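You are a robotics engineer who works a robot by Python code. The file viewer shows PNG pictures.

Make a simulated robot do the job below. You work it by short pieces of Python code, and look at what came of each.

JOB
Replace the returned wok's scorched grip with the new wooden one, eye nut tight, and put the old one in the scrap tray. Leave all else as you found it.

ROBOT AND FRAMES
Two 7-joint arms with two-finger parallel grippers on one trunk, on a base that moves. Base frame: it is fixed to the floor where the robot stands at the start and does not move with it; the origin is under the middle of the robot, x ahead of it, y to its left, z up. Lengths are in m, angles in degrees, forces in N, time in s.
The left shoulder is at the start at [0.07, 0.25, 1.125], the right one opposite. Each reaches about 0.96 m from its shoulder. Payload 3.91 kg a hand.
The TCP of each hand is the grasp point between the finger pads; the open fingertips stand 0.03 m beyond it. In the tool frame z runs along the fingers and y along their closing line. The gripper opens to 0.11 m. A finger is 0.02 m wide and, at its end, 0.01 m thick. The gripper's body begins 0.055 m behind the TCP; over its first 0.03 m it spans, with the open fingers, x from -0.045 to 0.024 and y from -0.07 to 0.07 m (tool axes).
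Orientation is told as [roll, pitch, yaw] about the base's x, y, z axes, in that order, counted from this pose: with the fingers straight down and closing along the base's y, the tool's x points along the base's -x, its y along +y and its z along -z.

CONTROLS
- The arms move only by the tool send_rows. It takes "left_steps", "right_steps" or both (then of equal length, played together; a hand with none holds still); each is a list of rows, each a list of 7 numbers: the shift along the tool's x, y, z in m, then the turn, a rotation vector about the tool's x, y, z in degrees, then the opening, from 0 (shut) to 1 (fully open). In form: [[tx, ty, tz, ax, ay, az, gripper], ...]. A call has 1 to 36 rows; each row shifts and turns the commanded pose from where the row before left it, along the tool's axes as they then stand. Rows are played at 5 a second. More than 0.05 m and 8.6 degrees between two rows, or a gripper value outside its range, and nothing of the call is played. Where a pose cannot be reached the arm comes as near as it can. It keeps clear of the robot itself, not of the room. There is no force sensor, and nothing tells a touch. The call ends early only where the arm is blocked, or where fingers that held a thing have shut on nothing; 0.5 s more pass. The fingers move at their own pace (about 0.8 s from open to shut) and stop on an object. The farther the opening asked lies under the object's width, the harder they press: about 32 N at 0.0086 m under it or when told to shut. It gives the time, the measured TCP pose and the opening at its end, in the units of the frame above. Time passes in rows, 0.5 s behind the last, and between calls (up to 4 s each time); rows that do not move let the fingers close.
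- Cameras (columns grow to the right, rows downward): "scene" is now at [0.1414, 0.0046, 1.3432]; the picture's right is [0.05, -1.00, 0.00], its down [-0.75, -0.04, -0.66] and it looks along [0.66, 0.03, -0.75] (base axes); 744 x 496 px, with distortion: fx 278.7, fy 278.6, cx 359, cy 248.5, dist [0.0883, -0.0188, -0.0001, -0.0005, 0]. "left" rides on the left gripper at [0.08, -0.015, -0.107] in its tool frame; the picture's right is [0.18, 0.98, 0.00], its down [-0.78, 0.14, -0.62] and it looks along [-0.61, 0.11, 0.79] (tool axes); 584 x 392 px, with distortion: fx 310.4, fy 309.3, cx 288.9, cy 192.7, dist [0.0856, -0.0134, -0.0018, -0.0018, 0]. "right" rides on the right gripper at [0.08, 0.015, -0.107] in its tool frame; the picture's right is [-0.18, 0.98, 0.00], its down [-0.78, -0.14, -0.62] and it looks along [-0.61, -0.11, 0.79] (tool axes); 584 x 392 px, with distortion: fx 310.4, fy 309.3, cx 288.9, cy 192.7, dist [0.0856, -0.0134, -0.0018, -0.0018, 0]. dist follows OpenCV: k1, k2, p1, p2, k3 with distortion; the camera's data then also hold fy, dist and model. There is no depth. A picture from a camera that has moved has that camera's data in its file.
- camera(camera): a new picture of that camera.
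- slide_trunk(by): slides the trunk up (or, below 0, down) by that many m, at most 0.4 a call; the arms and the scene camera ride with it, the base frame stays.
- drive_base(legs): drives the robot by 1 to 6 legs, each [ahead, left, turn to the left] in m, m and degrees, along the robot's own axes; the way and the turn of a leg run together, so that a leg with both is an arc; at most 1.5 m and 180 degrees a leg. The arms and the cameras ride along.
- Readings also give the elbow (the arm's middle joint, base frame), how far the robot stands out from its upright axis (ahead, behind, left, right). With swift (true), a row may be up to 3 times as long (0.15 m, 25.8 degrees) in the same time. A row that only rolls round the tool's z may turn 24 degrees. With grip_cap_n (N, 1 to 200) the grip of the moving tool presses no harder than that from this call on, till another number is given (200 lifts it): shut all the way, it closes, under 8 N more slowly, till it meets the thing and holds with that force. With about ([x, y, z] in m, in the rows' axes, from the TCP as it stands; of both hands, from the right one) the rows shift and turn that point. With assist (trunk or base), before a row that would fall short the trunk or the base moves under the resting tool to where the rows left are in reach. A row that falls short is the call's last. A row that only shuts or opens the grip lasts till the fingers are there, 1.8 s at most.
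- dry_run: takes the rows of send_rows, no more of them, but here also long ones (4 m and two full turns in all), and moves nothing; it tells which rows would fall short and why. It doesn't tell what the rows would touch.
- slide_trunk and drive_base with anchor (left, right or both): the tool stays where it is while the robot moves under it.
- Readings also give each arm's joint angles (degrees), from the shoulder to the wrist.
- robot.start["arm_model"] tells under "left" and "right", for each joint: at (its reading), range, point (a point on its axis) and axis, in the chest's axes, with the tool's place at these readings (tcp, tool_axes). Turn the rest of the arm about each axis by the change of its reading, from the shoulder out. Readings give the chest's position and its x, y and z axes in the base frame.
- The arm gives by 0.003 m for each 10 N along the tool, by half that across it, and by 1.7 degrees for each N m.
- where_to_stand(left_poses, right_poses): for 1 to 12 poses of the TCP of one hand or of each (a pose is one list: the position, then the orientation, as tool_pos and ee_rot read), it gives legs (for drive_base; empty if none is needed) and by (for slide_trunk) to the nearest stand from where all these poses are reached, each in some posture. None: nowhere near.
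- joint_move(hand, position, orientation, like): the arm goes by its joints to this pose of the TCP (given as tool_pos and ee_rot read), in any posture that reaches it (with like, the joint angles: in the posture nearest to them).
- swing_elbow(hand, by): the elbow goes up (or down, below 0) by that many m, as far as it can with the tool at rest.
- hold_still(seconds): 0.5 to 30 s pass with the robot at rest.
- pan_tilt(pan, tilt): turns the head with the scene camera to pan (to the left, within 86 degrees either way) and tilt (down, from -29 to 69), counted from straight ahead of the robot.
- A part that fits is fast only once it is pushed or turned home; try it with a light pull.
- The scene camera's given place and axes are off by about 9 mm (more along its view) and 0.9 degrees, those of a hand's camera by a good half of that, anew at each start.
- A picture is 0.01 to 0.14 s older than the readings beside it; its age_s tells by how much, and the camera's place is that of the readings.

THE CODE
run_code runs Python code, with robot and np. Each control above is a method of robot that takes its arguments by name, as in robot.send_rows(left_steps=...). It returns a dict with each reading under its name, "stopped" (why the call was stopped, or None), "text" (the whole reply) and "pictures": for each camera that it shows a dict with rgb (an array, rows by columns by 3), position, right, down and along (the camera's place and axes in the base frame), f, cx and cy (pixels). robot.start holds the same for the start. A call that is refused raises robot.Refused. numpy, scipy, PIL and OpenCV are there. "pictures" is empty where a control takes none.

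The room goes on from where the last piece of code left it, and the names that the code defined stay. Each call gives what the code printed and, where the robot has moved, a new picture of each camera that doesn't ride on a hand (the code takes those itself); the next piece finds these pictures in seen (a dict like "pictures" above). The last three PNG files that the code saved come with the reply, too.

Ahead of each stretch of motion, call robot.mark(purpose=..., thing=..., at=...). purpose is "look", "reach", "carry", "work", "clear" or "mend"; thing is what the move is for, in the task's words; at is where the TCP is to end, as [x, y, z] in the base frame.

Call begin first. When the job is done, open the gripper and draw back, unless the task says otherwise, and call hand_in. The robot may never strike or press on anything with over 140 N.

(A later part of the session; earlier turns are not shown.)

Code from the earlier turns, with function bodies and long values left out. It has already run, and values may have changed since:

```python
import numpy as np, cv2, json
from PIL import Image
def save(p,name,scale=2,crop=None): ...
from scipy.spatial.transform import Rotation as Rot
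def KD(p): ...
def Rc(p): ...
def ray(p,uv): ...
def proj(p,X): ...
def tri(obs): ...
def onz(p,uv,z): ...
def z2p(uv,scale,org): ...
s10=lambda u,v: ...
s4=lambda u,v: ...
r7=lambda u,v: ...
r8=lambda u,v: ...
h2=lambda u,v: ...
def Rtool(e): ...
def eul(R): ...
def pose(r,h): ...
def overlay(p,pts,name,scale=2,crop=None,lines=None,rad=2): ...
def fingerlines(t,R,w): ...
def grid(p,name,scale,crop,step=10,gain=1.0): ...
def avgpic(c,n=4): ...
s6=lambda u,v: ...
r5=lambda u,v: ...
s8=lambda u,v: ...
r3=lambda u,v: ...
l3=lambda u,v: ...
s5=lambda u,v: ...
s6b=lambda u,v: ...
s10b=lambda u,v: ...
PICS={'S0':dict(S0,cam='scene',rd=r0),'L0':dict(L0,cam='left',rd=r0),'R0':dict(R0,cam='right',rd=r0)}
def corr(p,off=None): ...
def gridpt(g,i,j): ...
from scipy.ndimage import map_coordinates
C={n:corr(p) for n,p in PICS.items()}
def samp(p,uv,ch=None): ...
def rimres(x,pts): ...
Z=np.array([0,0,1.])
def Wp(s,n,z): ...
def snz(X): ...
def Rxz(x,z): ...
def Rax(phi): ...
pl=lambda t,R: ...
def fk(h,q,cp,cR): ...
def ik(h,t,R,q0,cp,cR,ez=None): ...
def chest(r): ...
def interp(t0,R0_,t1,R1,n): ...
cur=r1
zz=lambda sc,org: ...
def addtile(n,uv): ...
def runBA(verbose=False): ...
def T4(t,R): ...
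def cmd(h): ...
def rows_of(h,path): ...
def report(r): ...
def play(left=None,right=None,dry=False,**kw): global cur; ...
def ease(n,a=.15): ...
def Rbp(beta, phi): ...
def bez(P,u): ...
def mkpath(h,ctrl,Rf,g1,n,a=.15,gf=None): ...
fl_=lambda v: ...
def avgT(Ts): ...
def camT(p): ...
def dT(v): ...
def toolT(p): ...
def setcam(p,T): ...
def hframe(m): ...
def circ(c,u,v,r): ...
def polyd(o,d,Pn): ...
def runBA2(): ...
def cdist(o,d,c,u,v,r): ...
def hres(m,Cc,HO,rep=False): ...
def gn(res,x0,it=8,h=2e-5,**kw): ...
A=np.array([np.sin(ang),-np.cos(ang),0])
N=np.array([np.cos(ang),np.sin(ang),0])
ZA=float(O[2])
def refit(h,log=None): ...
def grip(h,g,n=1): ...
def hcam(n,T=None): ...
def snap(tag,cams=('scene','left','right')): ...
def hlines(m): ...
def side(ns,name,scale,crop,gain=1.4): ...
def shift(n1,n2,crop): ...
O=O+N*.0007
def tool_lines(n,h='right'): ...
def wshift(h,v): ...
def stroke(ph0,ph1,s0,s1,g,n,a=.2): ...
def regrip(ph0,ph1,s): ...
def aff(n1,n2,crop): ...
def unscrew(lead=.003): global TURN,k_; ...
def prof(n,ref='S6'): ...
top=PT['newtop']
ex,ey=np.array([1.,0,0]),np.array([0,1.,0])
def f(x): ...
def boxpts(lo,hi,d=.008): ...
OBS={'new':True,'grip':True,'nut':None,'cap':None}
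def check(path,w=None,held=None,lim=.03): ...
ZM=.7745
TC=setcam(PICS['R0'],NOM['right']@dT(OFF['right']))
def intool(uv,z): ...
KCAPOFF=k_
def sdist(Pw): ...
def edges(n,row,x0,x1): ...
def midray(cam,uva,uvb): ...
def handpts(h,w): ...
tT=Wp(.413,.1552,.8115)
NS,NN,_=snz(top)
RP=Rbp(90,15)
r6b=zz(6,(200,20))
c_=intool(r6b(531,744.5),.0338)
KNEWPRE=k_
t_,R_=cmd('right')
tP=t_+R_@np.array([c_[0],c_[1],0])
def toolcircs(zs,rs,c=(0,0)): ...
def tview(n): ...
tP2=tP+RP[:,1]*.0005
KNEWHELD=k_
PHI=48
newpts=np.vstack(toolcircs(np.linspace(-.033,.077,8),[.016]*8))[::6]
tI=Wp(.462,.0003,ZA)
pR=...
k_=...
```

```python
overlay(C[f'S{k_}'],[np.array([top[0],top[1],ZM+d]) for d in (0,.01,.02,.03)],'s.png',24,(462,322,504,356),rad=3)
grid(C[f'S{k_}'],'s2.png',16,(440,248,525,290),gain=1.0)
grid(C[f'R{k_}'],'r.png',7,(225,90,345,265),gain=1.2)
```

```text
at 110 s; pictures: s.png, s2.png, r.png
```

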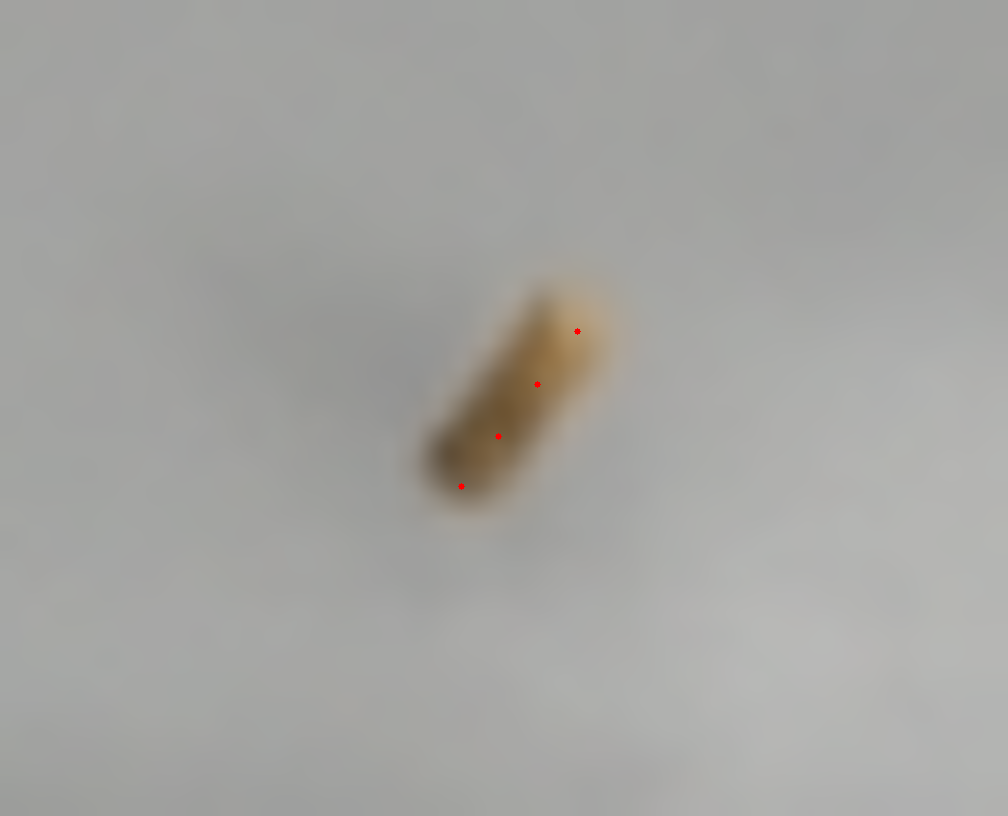

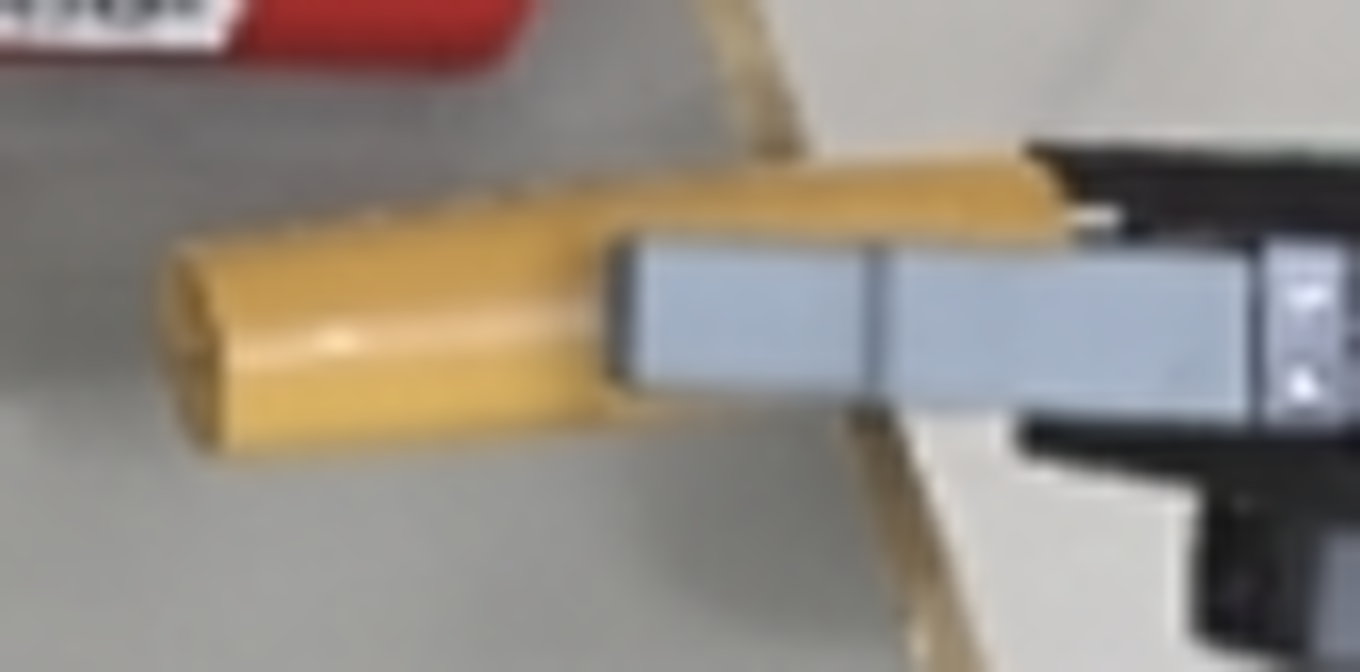

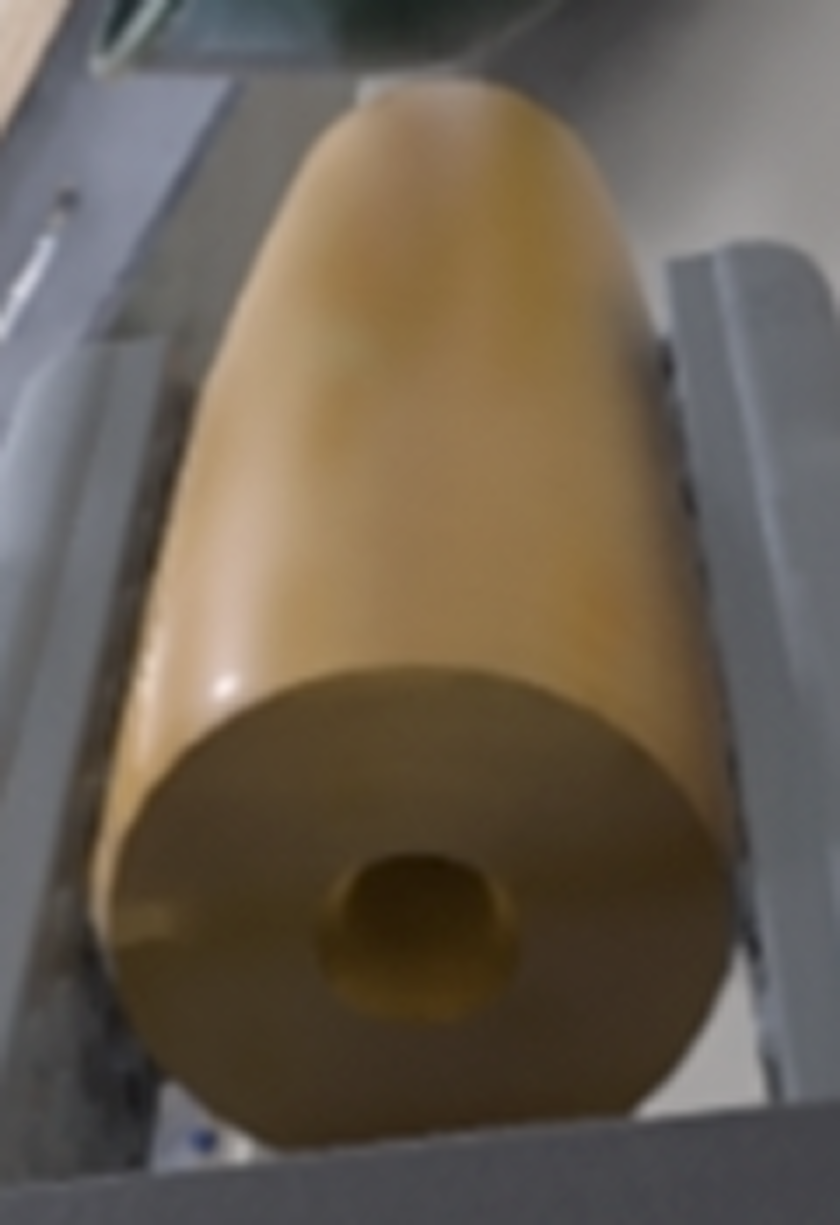

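```python
KINS0=k_
def find_edges(n,cam,Pw,rad=3.,minstr=4):
    uv=proj(cam,Pw); tg=np.gradient(uv,axis=0); nr=np.stack([tg[:,1],-tg[:,0]],1); nr/=np.linalg.norm(nr,axis=1)[:,None]
    im=PICS[n]['rgb'].astype(float); ts=np.arange(-rad,rad+.01,.25); out=[]
    for p,q in zip(uv,nr):
        L=p+np.outer(ts,q); v=np.stack([map_coordinates(im[...,c],[L[:,1],L[:,0]],order=1) for c in range(3)],1)
        g=np.linalg.norm(v[4:]-v[:-4],axis=1); i=int(np.argmax(g))
        if g[i]<minstr or i<2 or i>len(g)-3: continue
        lo,hi=max(0,i-4),min(len(g),i+5); w=np.maximum(g[lo:hi]-.5*g[i],0); out.append(p+q*(w*ts[2:-2][lo:hi]).sum()/w.sum())
    return out
def gframe(p): 
    R=Rot.from_rotvec([p[4],p[3],0]).as_matrix(); return np.array(p[:3]),R
def arc(c,R,r,a0,a1,n=25): a=np.radians(np.linspace(a0,a1,n)); return c+r*(np.outer(np.cos(a),R[:,0])+np.outer(np.sin(a),R[:,1]))
def garcs(p,geo,full):
    c,R=gframe(p); L,re,rh=geo
    return [(c-R[:,2]*L/2,R,re,-60,75),(c-R[:,2]*L/2,R,rh,-170 if full else -40,190 if full else 60),(c+R[:,2]*L/2,R,re,-30,60)]
geo=np.array([.1112,.014,.0046]); pA=np.array([0,0,.0222,0,0.]); pB=np.array([.0015,0,.0235,-.15,0.]); pC=np.array([.0006,.0005,.0895,0,0.])
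ims=[f'R{KNEWHELD}',f'R{KINS0}',f'R{KNEWPRE}']
ps=[pA,pB,pC]
for it in range(4):
    E=[[find_edges(n,TC,arc(*a),rad=6 if it==0 else 3) for a in garcs(p,geo,j>0)] for j,(n,p) in enumerate(zip(ims,ps))]
    def f(x):
        geo=x[:3]; out=[(geo[0]-.1112)/.001,x[6]/.004,x[7]/.004,x[16]/.004,x[17]/.004,(x[5]+geo[0]/2-.077)/.001,(x[15]-x[5]-.068)/.0007]
        for j in range(3):
            for (c,R,r,_,_),es in zip(garcs(x[3+5*j:8+5*j],geo,0),E[j]):
                for uv in es:
                    o,d=ray(TC,uv); out.append(cdist(o,d,c,R[:,0],R[:,1],r)/np.linalg.norm(c-o)*310/.7)
        return np.array(out)
    s_=gn(f,np.concatenate([geo]+ps),it=4,h=1e-6); geo=s_.x[:3]; ps=[s_.x[3+5*j:8+5*j] for j in range(3)]
print(geo,ps,np.std(s_.fun),[[len(e) for e in E_] for E_ in E],s_.fun[:7])
cB,RB=gframe(ps[1]); print('pitch',np.degrees(ps[1][3]),'tip',cB+RB[:,2]*geo[0]/2)
overlay(tview(ims[1]),None,'r.png',6,(225,90,345,265),[arc(c,R,r,0,360,60) for c,R,r,_,_ in garcs(ps[1],geo,1)])
Tg=T4(*cmd('right')); w_=lambda X:X@Tg[:3,:3].T+Tg[:3,3]
overlay(C[f'S{k_}'],None,'s.png',10,(360,245,515,290),[w_(arc(c,R,r,0,360,60)) for c,R,r,_,_ in garcs(ps[1],geo,1)]+[np.array([Wp(.214,0,ZA),Wp(.339,0,ZA)])])
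r10=zz(10,(245,10))
print('rod tip',intool(r10(440,742),.462-.339),'rod base',intool(r10(452,322),.462-.2145))
```

```text
[0.1102 0.0139 0.0045] [array([-0.0004, -0.    ,  0.0232,  0.0001,  0.0034]), array([-0.0004, -0.0007,  0.0236, -0.1501,  0.0351]), array([-0.0002,  0.0004,  0.0906,  0.0025, -0.0021])] 0.5795712747558323 [[22, 25, 23], [24, 20, 22], [23, 25, 23]] [-1.0049  0.032   0.8469  0.6227 -0.5262  1.2808 -0.8813]
pitch -8.598225868187676 tip [-0.0086 -0.0026  0.078 ]
rod tip [-0.0006 -0.0003  0.123 ] rod base [-0.001  -0.0002  0.2475]
at 110 s; pictures: r.png, s.png
```

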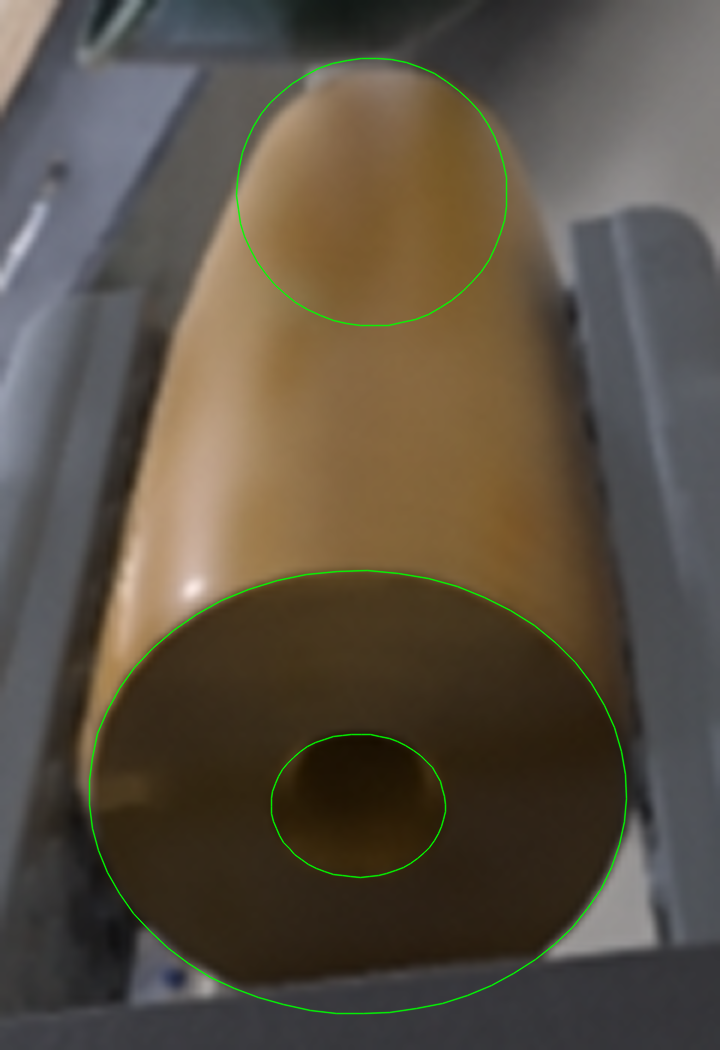

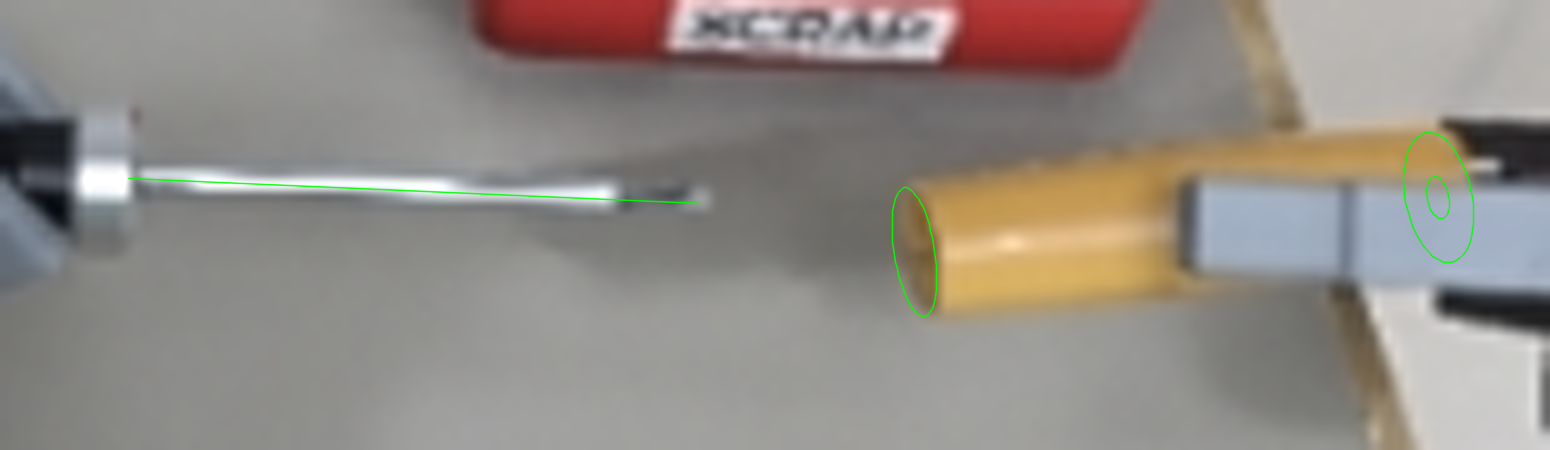

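```python
ZS=np.linspace(-.5,.5,81)
def barrel_d(o,d,c,R,L,re,rm):
    o2=R.T@(o-c); d2=R.T@d; z=ZS*L; t=(z-o2[2])/d2[2]; rr=np.hypot(o2[0]+t*d2[0],o2[1]+t*d2[1])-(rm-(rm-re)*(2*ZS)**2)
    i=np.argmin(rr/t); return rr[i]/t[i]*310
def outline(p,geo,rm):
    c,R=gframe(p); Pw=np.vstack([arc(c+R[:,2]*z*geo[0],R,rm-(rm-geo[1])*(2*z)**2,0,360,120) for z in ZS[::2]])
    uv=proj(TC,Pw); idx=cv2.convexHull(uv.astype(np.float32),returnPoints=False)[:,0]; idx=np.roll(idx,-np.argmax(uv[idx,1])); idx=idx[uv[idx,1]<205]
    keep=[idx[0]]
    for i in idx[1:]:
        if np.linalg.norm(uv[i]-uv[keep[-1]])>2: keep.append(i)
    return Pw[keep]
rm=.016; ps[1]=np.array([-.0005,0,.0233,-.157,0.]); ALL=[]
for it in range(3):
    E=[[find_edges(n,TC,arc(*a),rad=2.5) for a in garcs(p,geo,j>0)[:2]] for j,(n,p) in enumerate(zip(ims,ps))]
    Sx=[find_edges(n,TC,outline(p,geo,rm),rad=1.75,minstr=10) for n,p in zip(ims,ps)]
    def f(x):
        geo=x[:3]; out=[(geo[0]-.1112)/.001,x[6]/.004,x[7]/.004,x[16]/.004,x[17]/.004,(x[5]+geo[0]/2-.077)/.001,(x[15]-x[5]-.068)/.0007]
        for j in range(3):
            p=x[3+5*j:8+5*j]
            for (c,R,r,_,_),es in zip(garcs(p,geo,0),E[j]):
                for uv in es:
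                    o,d=ray(TC,uv); out.append(cdist(o,d,c,R[:,0],R[:,1],r)/np.linalg.norm(c-o)*310/.5)
            c,R=gframe(p); out+=[barrel_d(*ray(TC,uv),c,R,geo[0],geo[1],x[-1])/.5 for uv in Sx[j]]
        return np.array(out)
    s_=gn(f,np.concatenate([geo]+ps+[[rm]]),it=3,h=1e-6); geo=s_.x[:3]; ps=[s_.x[3+5*j:8+5*j] for j in range(3)]; rm=s_.x[-1]
print(geo,rm,ps,np.std(s_.fun),[len(e) for e in Sx],s_.fun[:7])
cB,RB=gframe(ps[1]); print('pitch',np.degrees(ps[1][3:]),'tip',cB+RB[:,2]*geo[0]/2)
overlay(tview(ims[1]),[intool(uv,0) for uv in Sx[1]],'r.png',6,(225,90,345,265),[arc(c,R,r,0,360,60) for c,R,r,_,_ in garcs(ps[1],geo,1)])
```

```text
[0.1078 0.0142 0.0046] 0.0164335119008824 [array([-0.0011, -0.0003,  0.0236,  0.0159,  0.001 ]), array([-0.0012, -0.0002,  0.0232, -0.1525,  0.0217]), array([-0.001 ,  0.0002,  0.092 ,  0.0143, -0.0029])] 0.7310835595401846 [57, 64, 95] [-3.425   3.9772  0.2401  3.5705 -0.7144  0.4611  0.5431]
pitch [-8.7393  1.2439] tip [-0.0094 -0.0013  0.0765]
at 110 s; pictures: r.png
```

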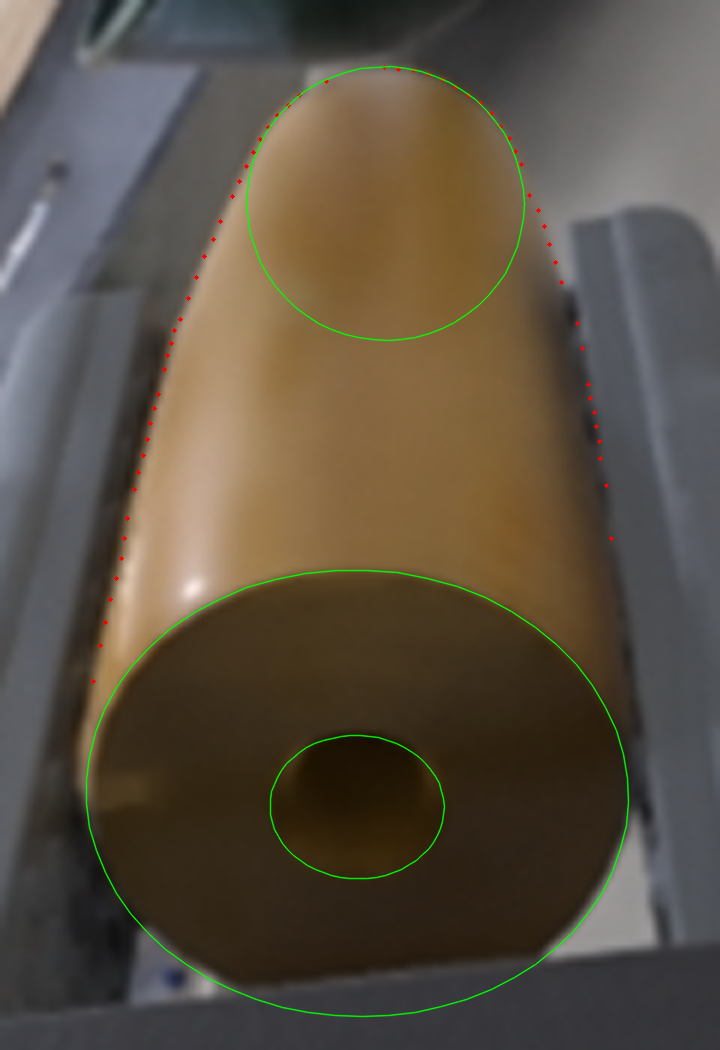

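```python
_sd2=sdist
def sdist(Pw):
    d=_sd2(Pw); S=np.stack([(Pw-O)@A,(Pw-O)@N,Pw[:,2]],1); d['peg']=np.hypot(np.maximum(np.hypot(S[:,0]-NS,S[:,1]-NN)-.005,0),np.maximum(S[:,2]-.806,0)).min(); return d
RB=Rot.from_rotvec([.018,np.radians(-9.1),0]).as_matrix(); gtip=np.array([-.0092,-.001,.078])
def gpose(s,dn=0,dz=0): R=Rax(90)@RB.T; return Wp(s,dn,ZA+dz)-R@gtip,R
newpts=(np.vstack(toolcircs(np.linspace(-.111,0,8),[.016]*8))[::6])@RB.T+gtip
t1_,R1_=gpose(.347)
pR=mkpath('right',[t1_+A*.015,t1_],R1_,0,8,a=.3)
check(pR,.032,newpts); check([(*gpose(s),0) for s in np.linspace(.347,.212,6)],.045)
if play(right=pR,dry=True):
    robot.mark(purpose='carry',thing='new wooden grip',at=fl_(gpose(.214)[0]))
    play(right=pR); k_+=1; snap(k_,('scene','right'))
    grid(C[f'S{k_}'],'s.png',14,(395,245,500,290),gain=1.1)
    grid(C[f'R{k_}'],'r.png',9,(235,40,345,170),gain=1.3)
```

```text
near: {('body', 'table'): (0.013, 3), ('held', 'handle'): (0.016, 7)} q [ 38.  62. -63.  99. -12.  48. -21.] 0.0
near: {('fing', 'handle'): (0.018, 5), ('body', 'handle'): (0.008, 5), ('body', 'table'): (0.02, 0), ('cam', 'tray'): (0.024, 5), ('wrist', 'table'): (0.018, 3)} q [ 43.  50. -70. 103. -18.  31. -17.] 0.0
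right_steps 8 0.007119961769528374 7.578137417683978
every row is in reach
left snz [0.174  0.     0.8697] err mm [-0.5  0.7 -0. ] rot(s,n,z) [-0.25 -0.    0.23] w 0.0243 q [62.6, 36.0, -70.5, 108.1, 84.0, -66.8, 155.0] elb [-0.26 -0.17  0.98]
right snz [ 0.4257 -0.0039  0.8566] err mm [ 0.2 -0.7  1. ] rot(s,n,z) [-0.18  0.06  0.1 ] w 0.0312 q [38.3, 62.6, -63.2, 99.8, -11.8, 47.4, -21.2] elb [ 0.8  -0.34  0.97]
t 112.4 stopped None chest [0.1372, -0.1847, 1.1235]
at 112 s; pictures: scene, s.png, r.png
```

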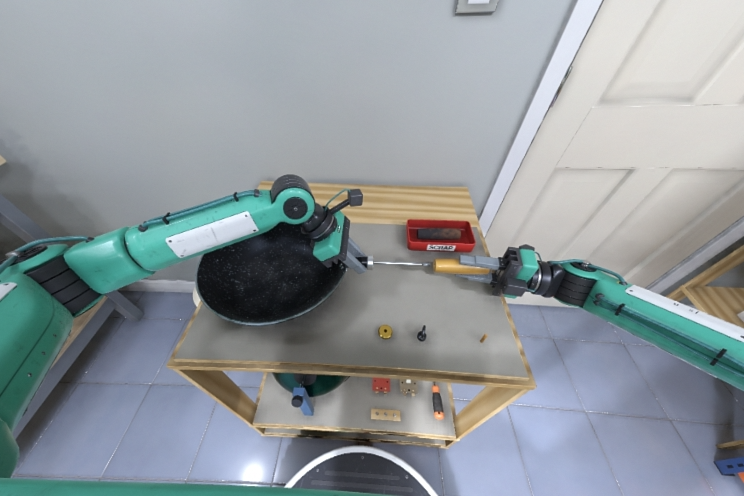

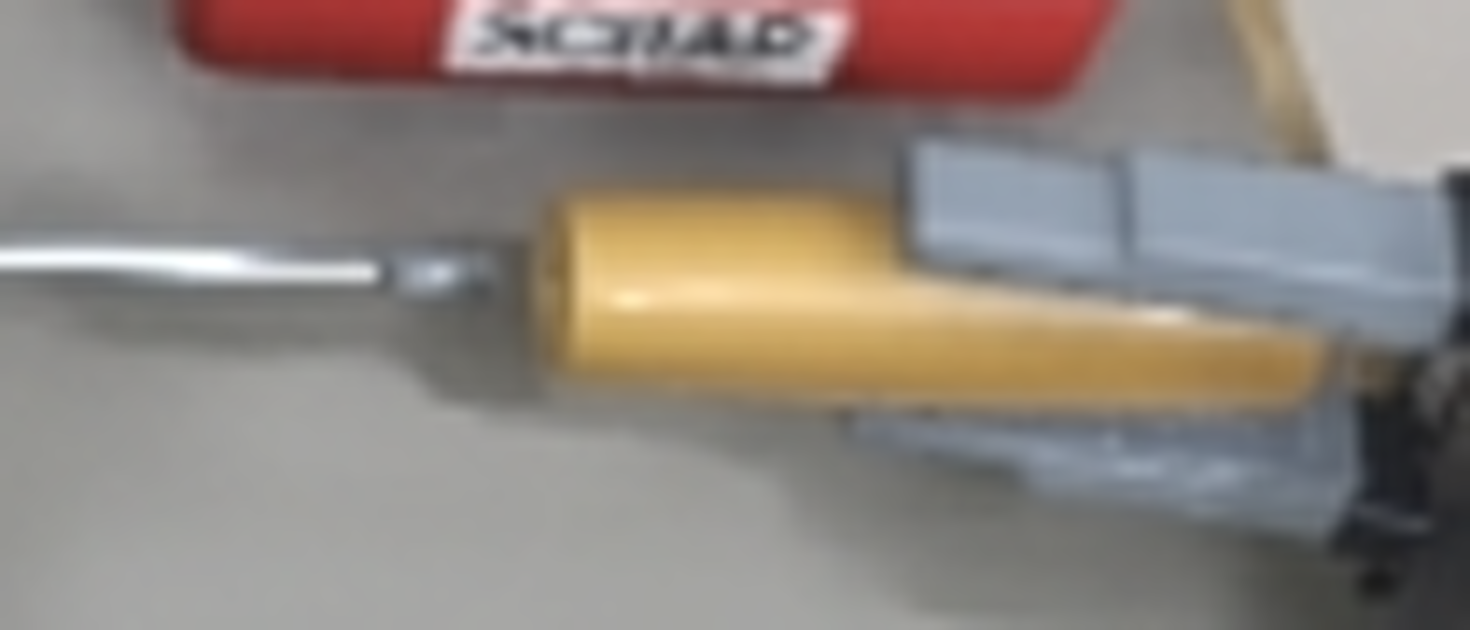

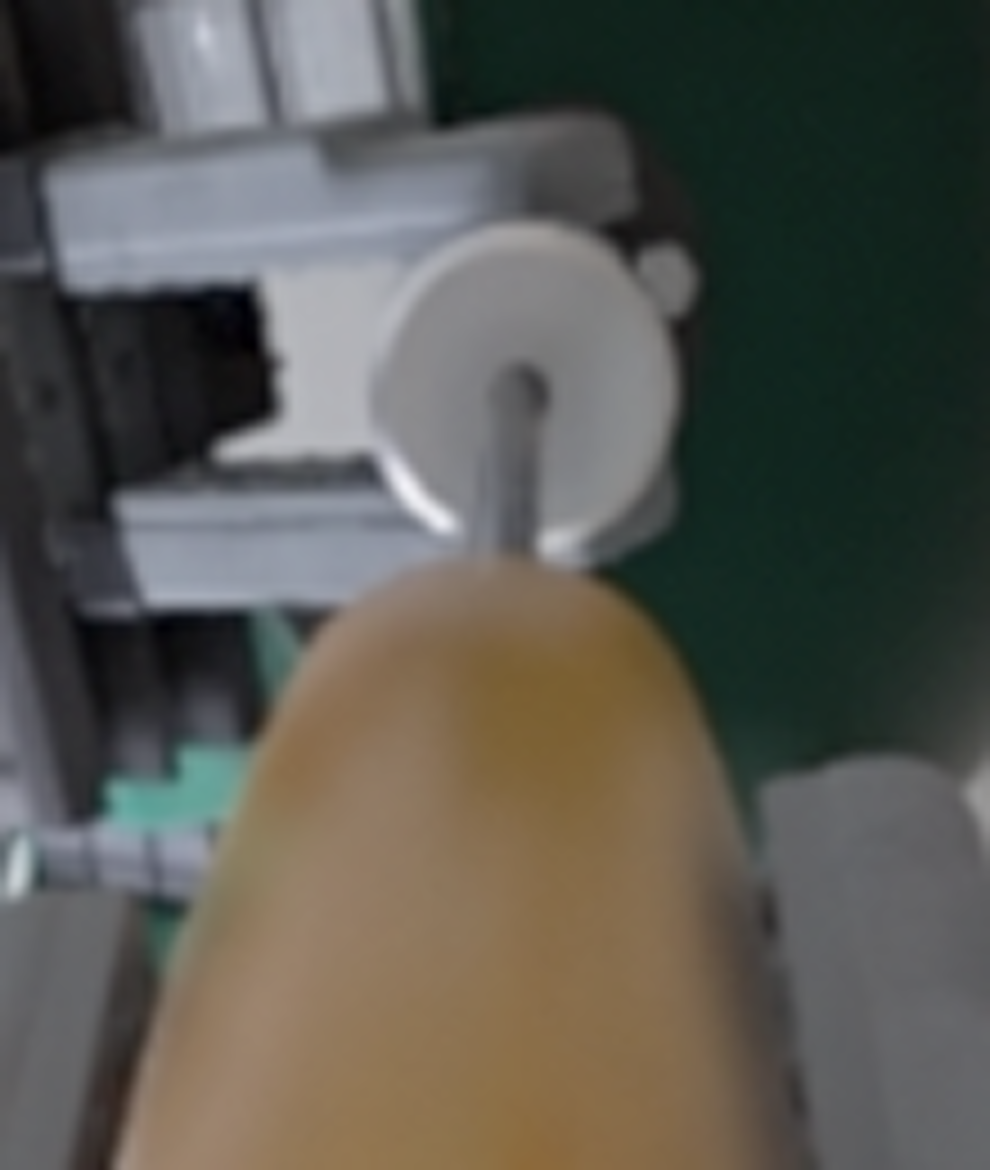

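```python
def fit_grip(n,p):
    for it in range(3):
        E=[find_edges(n,TC,arc(*a),rad=2.5) for a in garcs(p,geo,1)[:2]]; Sx=find_edges(n,TC,outline(p,geo,rm),rad=2.5,minstr=12); Sx=[uv for uv in Sx if uv[1]<130]
        def f(p):
            out=[(p[2]-.0235)/.001]
            for (c,R,r,_,_),es in zip(garcs(p,geo,0),E):
                for uv in es:
                    o,d=ray(TC,uv); out.append(cdist(o,d,c,R[:,0],R[:,1],r)/np.linalg.norm(c-o)*310/.7)
            c,R=gframe(p); out+=[barrel_d(*ray(TC,uv),c,R,geo[0],geo[1],rm)/.4 for uv in Sx]; return np.array(out)
        p=gn(f,p,it=3,h=1e-6).x
    return p,Sx
p_,Sx=fit_grip(f'R{k_}',ps[1]); c_,Rg=gframe(p_); tip_=c_+Rg[:,2]*geo[0]/2; print(p_,np.degrees(p_[3:]),tip_)
t_,R_=cmd('right'); cam=hcam(f'R{k_}',T4(t_,R_)); r9b=zz(9,(235,40))
def on_s(cam,uv,s): o,d=ray(cam,uv); return o+d*(s-(o-O)@A)/(d@A)
print('rod base (cmd frame)',snz(on_s(cam,r9b(519,393),.2145))-[0,0,ZA],'ferrule ctr',snz(on_s(cam,r9b(526,395),.213))-[0,0,ZA])
print('grip tip',snz(t_+R_@tip_)-[0,0,ZA],'rear',snz(t_+R_@(c_-Rg[:,2]*geo[0]/2))-[0,0,ZA])
overlay(cam,[t_+R_@intool(uv,0) for uv in Sx]+[t_+R_@tip_],'r.png',9,(235,40,345,170),[np.linspace(Wp(.2145,0,ZA),Wp(.347,0,ZA),8)])
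def sprof(n,s0,s1,w=.024):
    p=C[n]; ss=np.arange(s0,s1,.00025); rows=[]
    for off in np.arange(w,-w,-.00025):
        uv=proj(p,O+np.outer(ss,A)+N*off*.78+Z*(ZA+off*.63))
        rows.append(np.stack([map_coordinates(PICS[n]['rgb'][...,c].astype(float),[uv[:,1],uv[:,0]],order=3) for c in range(3)],1))
    return ss,np.arange(w,-w,-.00025),np.array(rows)
ss,of,im=sprof(f'S{k_}',.19,.47)
def sedges(ss,of,im,s0,s1,r,tol=.003):
    v=im[:,(ss>s0)&(ss<s1)].mean(1); g=np.linalg.norm(np.gradient(v,axis=0),axis=1); out=[]
    for c in (r,-r):
        m=abs(of-c)<tol; w=np.maximum(g[m]-.5*g[m].max(),0); out.append((w*of[m]).sum()/w.sum()*1000)
    return np.round([out[0],out[1],np.mean(out)],2)
print('socket',sedges(ss,of,im,.197,.2005,.0125),'ferrule',sedges(ss,of,im,.205,.211,.017))
for s0 in (.353,.363,.373,.383): print('new',s0,sedges(ss,of,im,s0,s0+.01,.015))
print('new rear',sedges(ss,of,im,.442,.452,.0148))
for s0 in (.22,.25,.28,.30):
    v=im[:,(ss>s0)&(ss<s0+.02)].mean((1,2)); m=abs(of)<.006; w=np.maximum(v[m]-(v[m].max()+v[m].min())/2,0); print('rod',s0,(w*of[m]).sum()/w.sum()*1000)
s2,o2,im2=sprof(f'S{KCAPOFF}',.19,.47)
print('OLD socket',sedges(s2,o2,im2,.197,.2005,.0125),'ferrule',sedges(s2,o2,im2,.205,.211,.017),[sedges(s2,o2,im2,s0,s0+.02,.0155)[2] for s0 in (.22,.26,.30)])
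im_=np.clip(np.concatenate([im,im2]),0,255).astype(np.uint8); im_[96,::6]=(255,0,0); im_[96+192,::6]=(255,0,0); Image.fromarray(im_).save('s.png')
```

```text
[-0.0012 -0.      0.0232 -0.1519  0.0219] [-8.7048  1.2522] [-0.0093 -0.0012  0.0764]
rod base (cmd frame) [ 0.2145  0.001  -0.0009] ferrule ctr [ 0.213   0.0004 -0.0016]
grip tip [ 0.3485 -0.0004  0.0002] rear [ 0.4563 -0.0011 -0.0002]
socket [ 12.22 -11.52   0.35] ferrule [ 14.72 -16.51  -0.89]
new 0.353 [ 13.66 -13.85  -0.09]
new 0.363 [ 14.07 -14.47  -0.2 ]
new 0.373 [ 14.38 -14.95  -0.29]
new 0.383 [ 14.34 -16.6   -1.13]
new rear [ 12.08 -14.53  -1.23]
rod 0.22 1.0809423523704251
rod 0.25 0.3177565146058956
rod 0.28 0.9858997030803642
rod 0.3 0.30131541400339423
OLD socket [ 12.67 -11.38   0.64] ferrule [ 15.21 -17.58  -1.19] [np.float64(0.21), np.float64(0.03), np.float64(0.18)]
at 112 s; pictures: r.png, s.png
```

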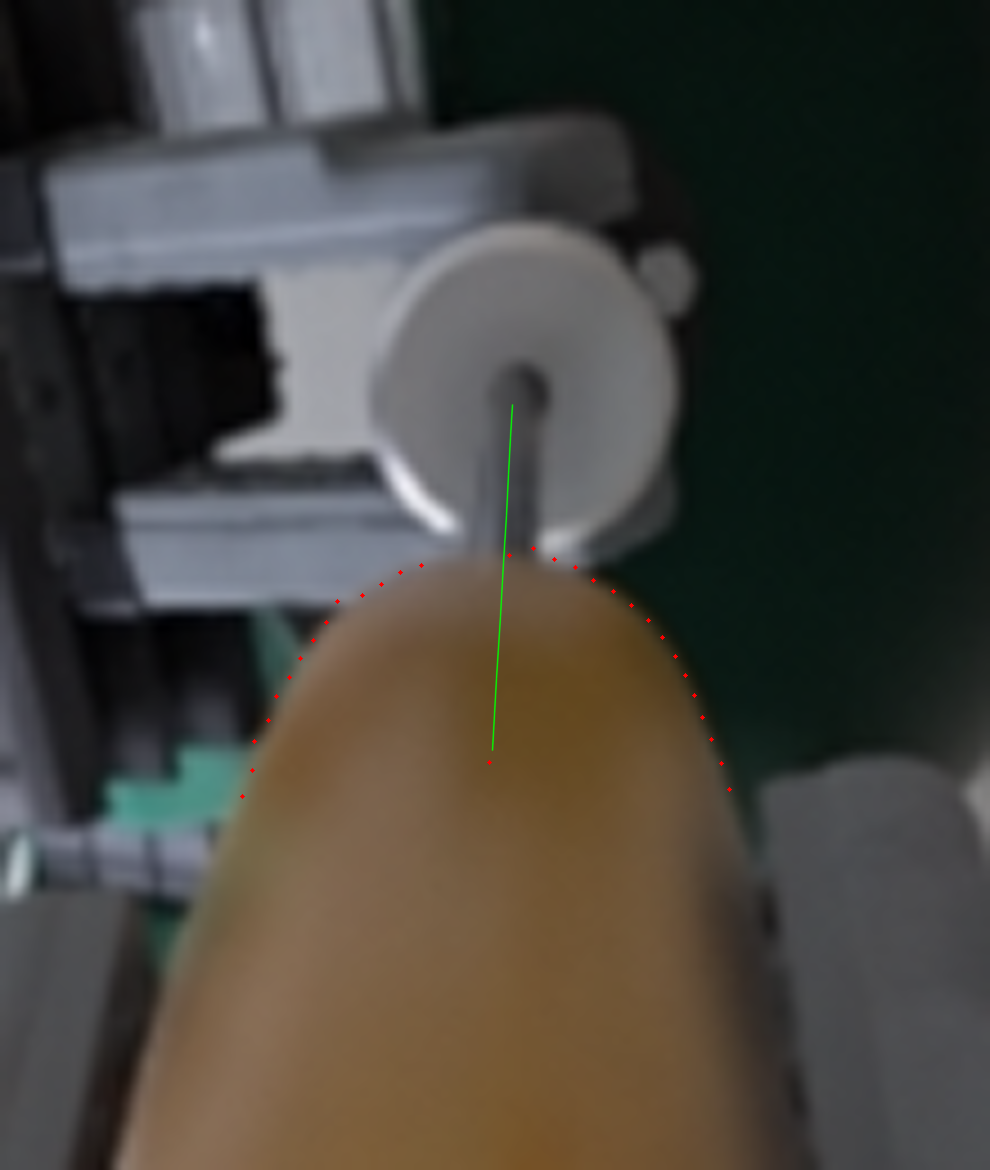

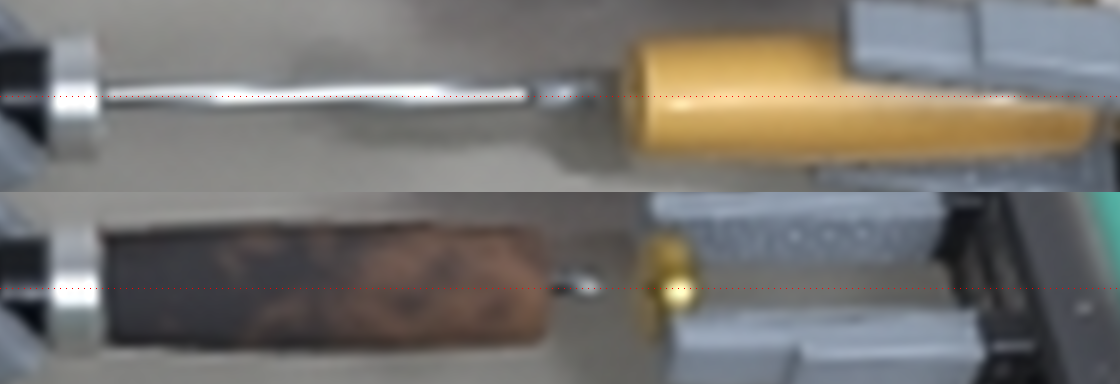

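```python
RB=Rot.from_rotvec([.020,np.radians(-8.8),0]).as_matrix(); DN,DZ=.0014,-.0006
KINS1=k_
robot.mark(purpose='work',thing='new wooden grip',at=fl_(gpose(.214,DN,DZ)[0]))
play(right=[(*gpose(s,DN,DZ),0) for s in (.345,.342,.339,.336,.333,.329,.325)]); k_+=1; snap(k_)
side([f'R{KINS1}',f'R{k_}'],'r.png',4,(210,40,370,270),1.3)
side([f'S{KINS1}',f'S{k_}'],'s.png',9,(355,245,510,290),1.1)
print(aff(f'S{KINS1}',f'S{k_}',(350,252,380,274)))
```

```text
left snz [0.174  0.     0.8697] err mm [-0.5  0.7 -0. ] rot(s,n,z) [-0.25 -0.    0.23] w 0.0243 q [62.6, 36.0, -70.5, 108.1, 83.9, -66.8, 155.1] elb [-0.26 -0.17  0.98]
right snz [ 0.4043 -0.0023  0.8535] err mm [ 0.8 -0.8 -1.7] rot(s,n,z) [ 0.15  0.22 -0.2 ] w 0.0312 q [38.9, 60.4, -63.8, 100.6, -13.1, 44.6, -20.4] elb [ 0.79 -0.33  0.96]
t 114.2 stopped None chest [0.1373, -0.1846, 1.1235]
[0.0081 0.0555]
at 114 s; pictures: scene, r.png, s.png
```

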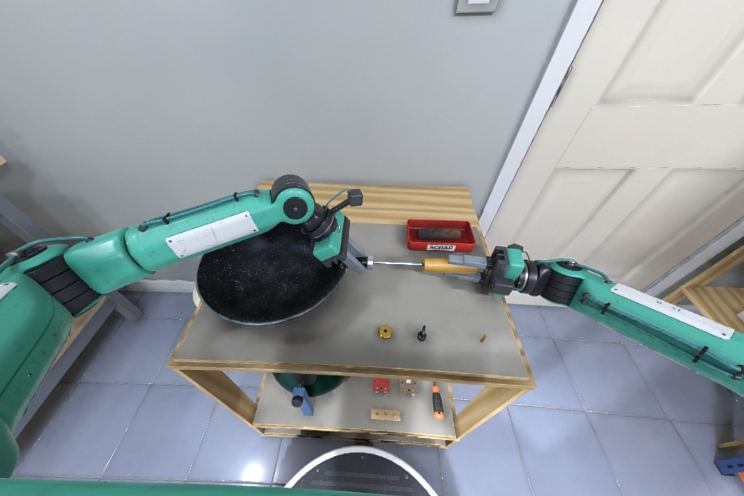

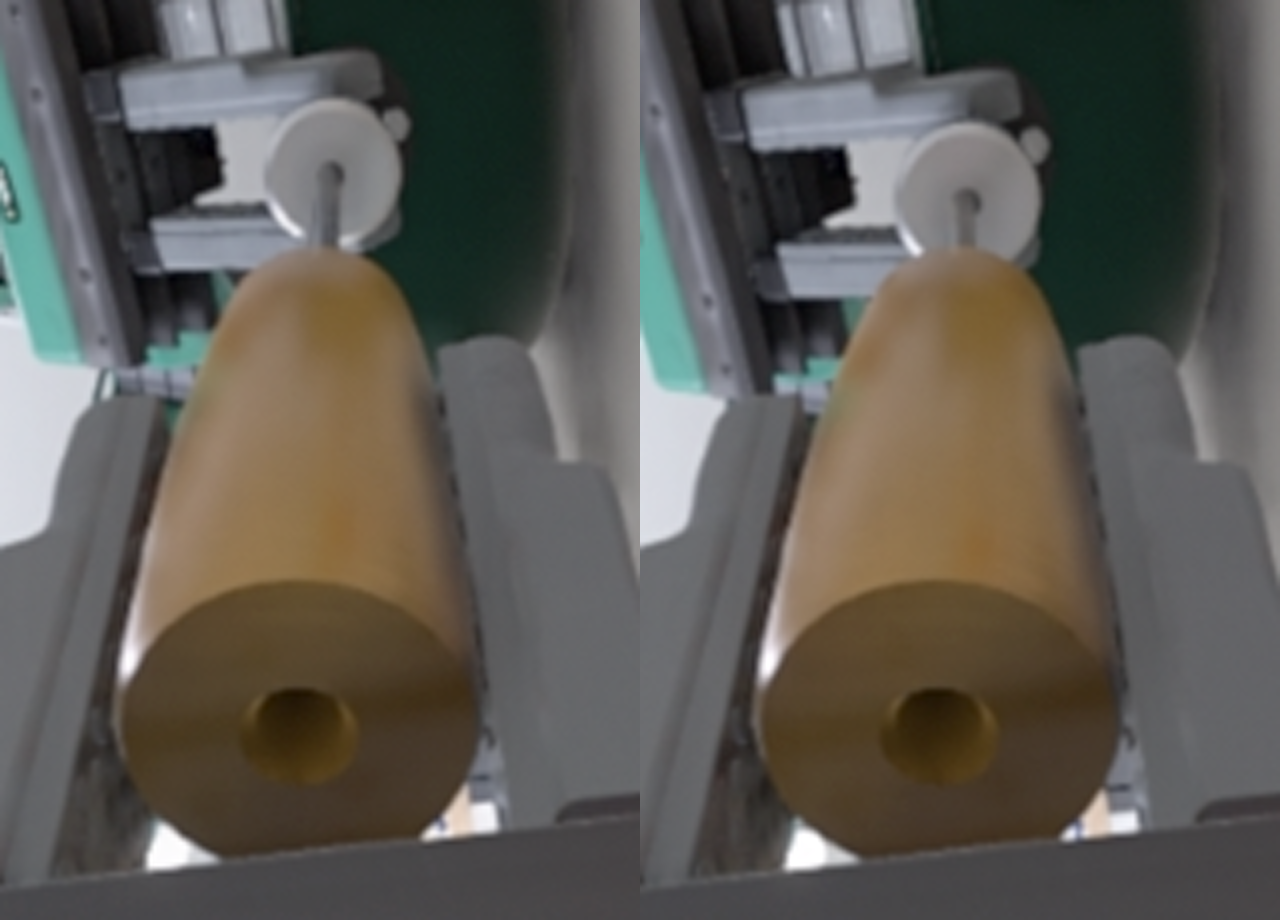

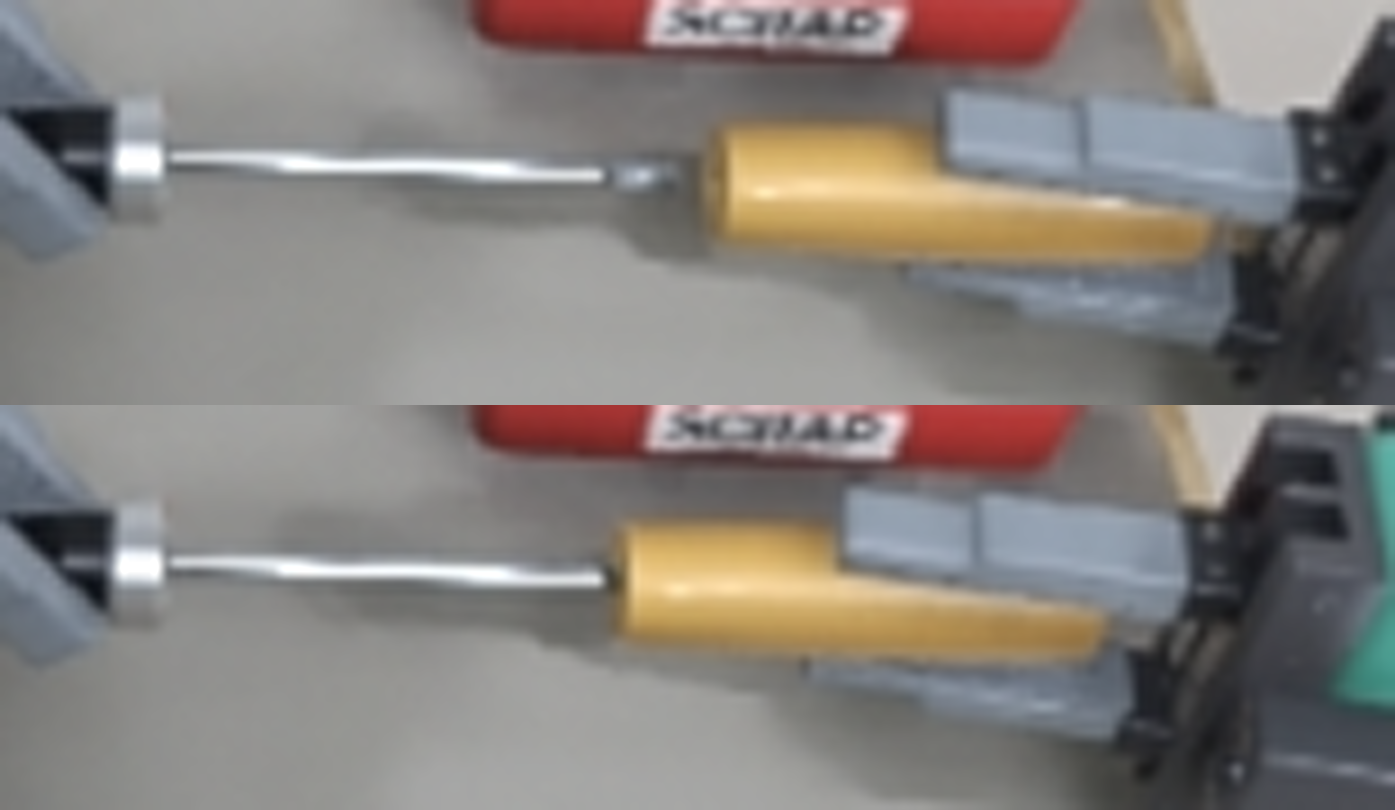

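```python
ssq=[.319,.309,.297,.285,.273,.261,.249,.237,.227,.220,.216,.2135]
pR=[(*gpose(s,DN,DZ),0) for s in ssq]
if play(right=pR,dry=True):
    play(right=pR); k_+=1; snap(k_)
    side([f'L{KCAPOFF}',f'L{k_}'],'l.png',4,(220,40,380,200),1.2)
    side([f'S{KCAPOFF}',f'S{k_}'],'s.png',9,(355,240,510,295),1.1)
    grid(C[f'R{k_}'],'r.png',4,(210,40,370,270),gain=1.3)
```

```text
right_steps 12 0.012000000000000054 7.982673497458882e-16
every row is in reach
left snz [ 0.1742 -0.0004  0.869 ] err mm [-0.3  0.3 -0.7] rot(s,n,z) [-0.25  0.1   0.13] w 0.0243 q [62.7, 36.1, -70.5, 108.1, 83.9, -66.9, 155.1] elb [-0.26 -0.17  0.98]
right snz [ 0.292 -0.002  0.855] err mm [ 0.  -0.5 -0.2] rot(s,n,z) [-0.19 -0.03 -0.  ] w 0.0312 q [42.6, 50.0, -68.6, 104.1, -19.6, 31.2, -15.6] elb [ 0.75 -0.28  0.93]
t 116.9 stopped None chest [0.1376, -0.1834, 1.1228]
at 117 s; pictures: scene, l.png, s.png, r.png
```

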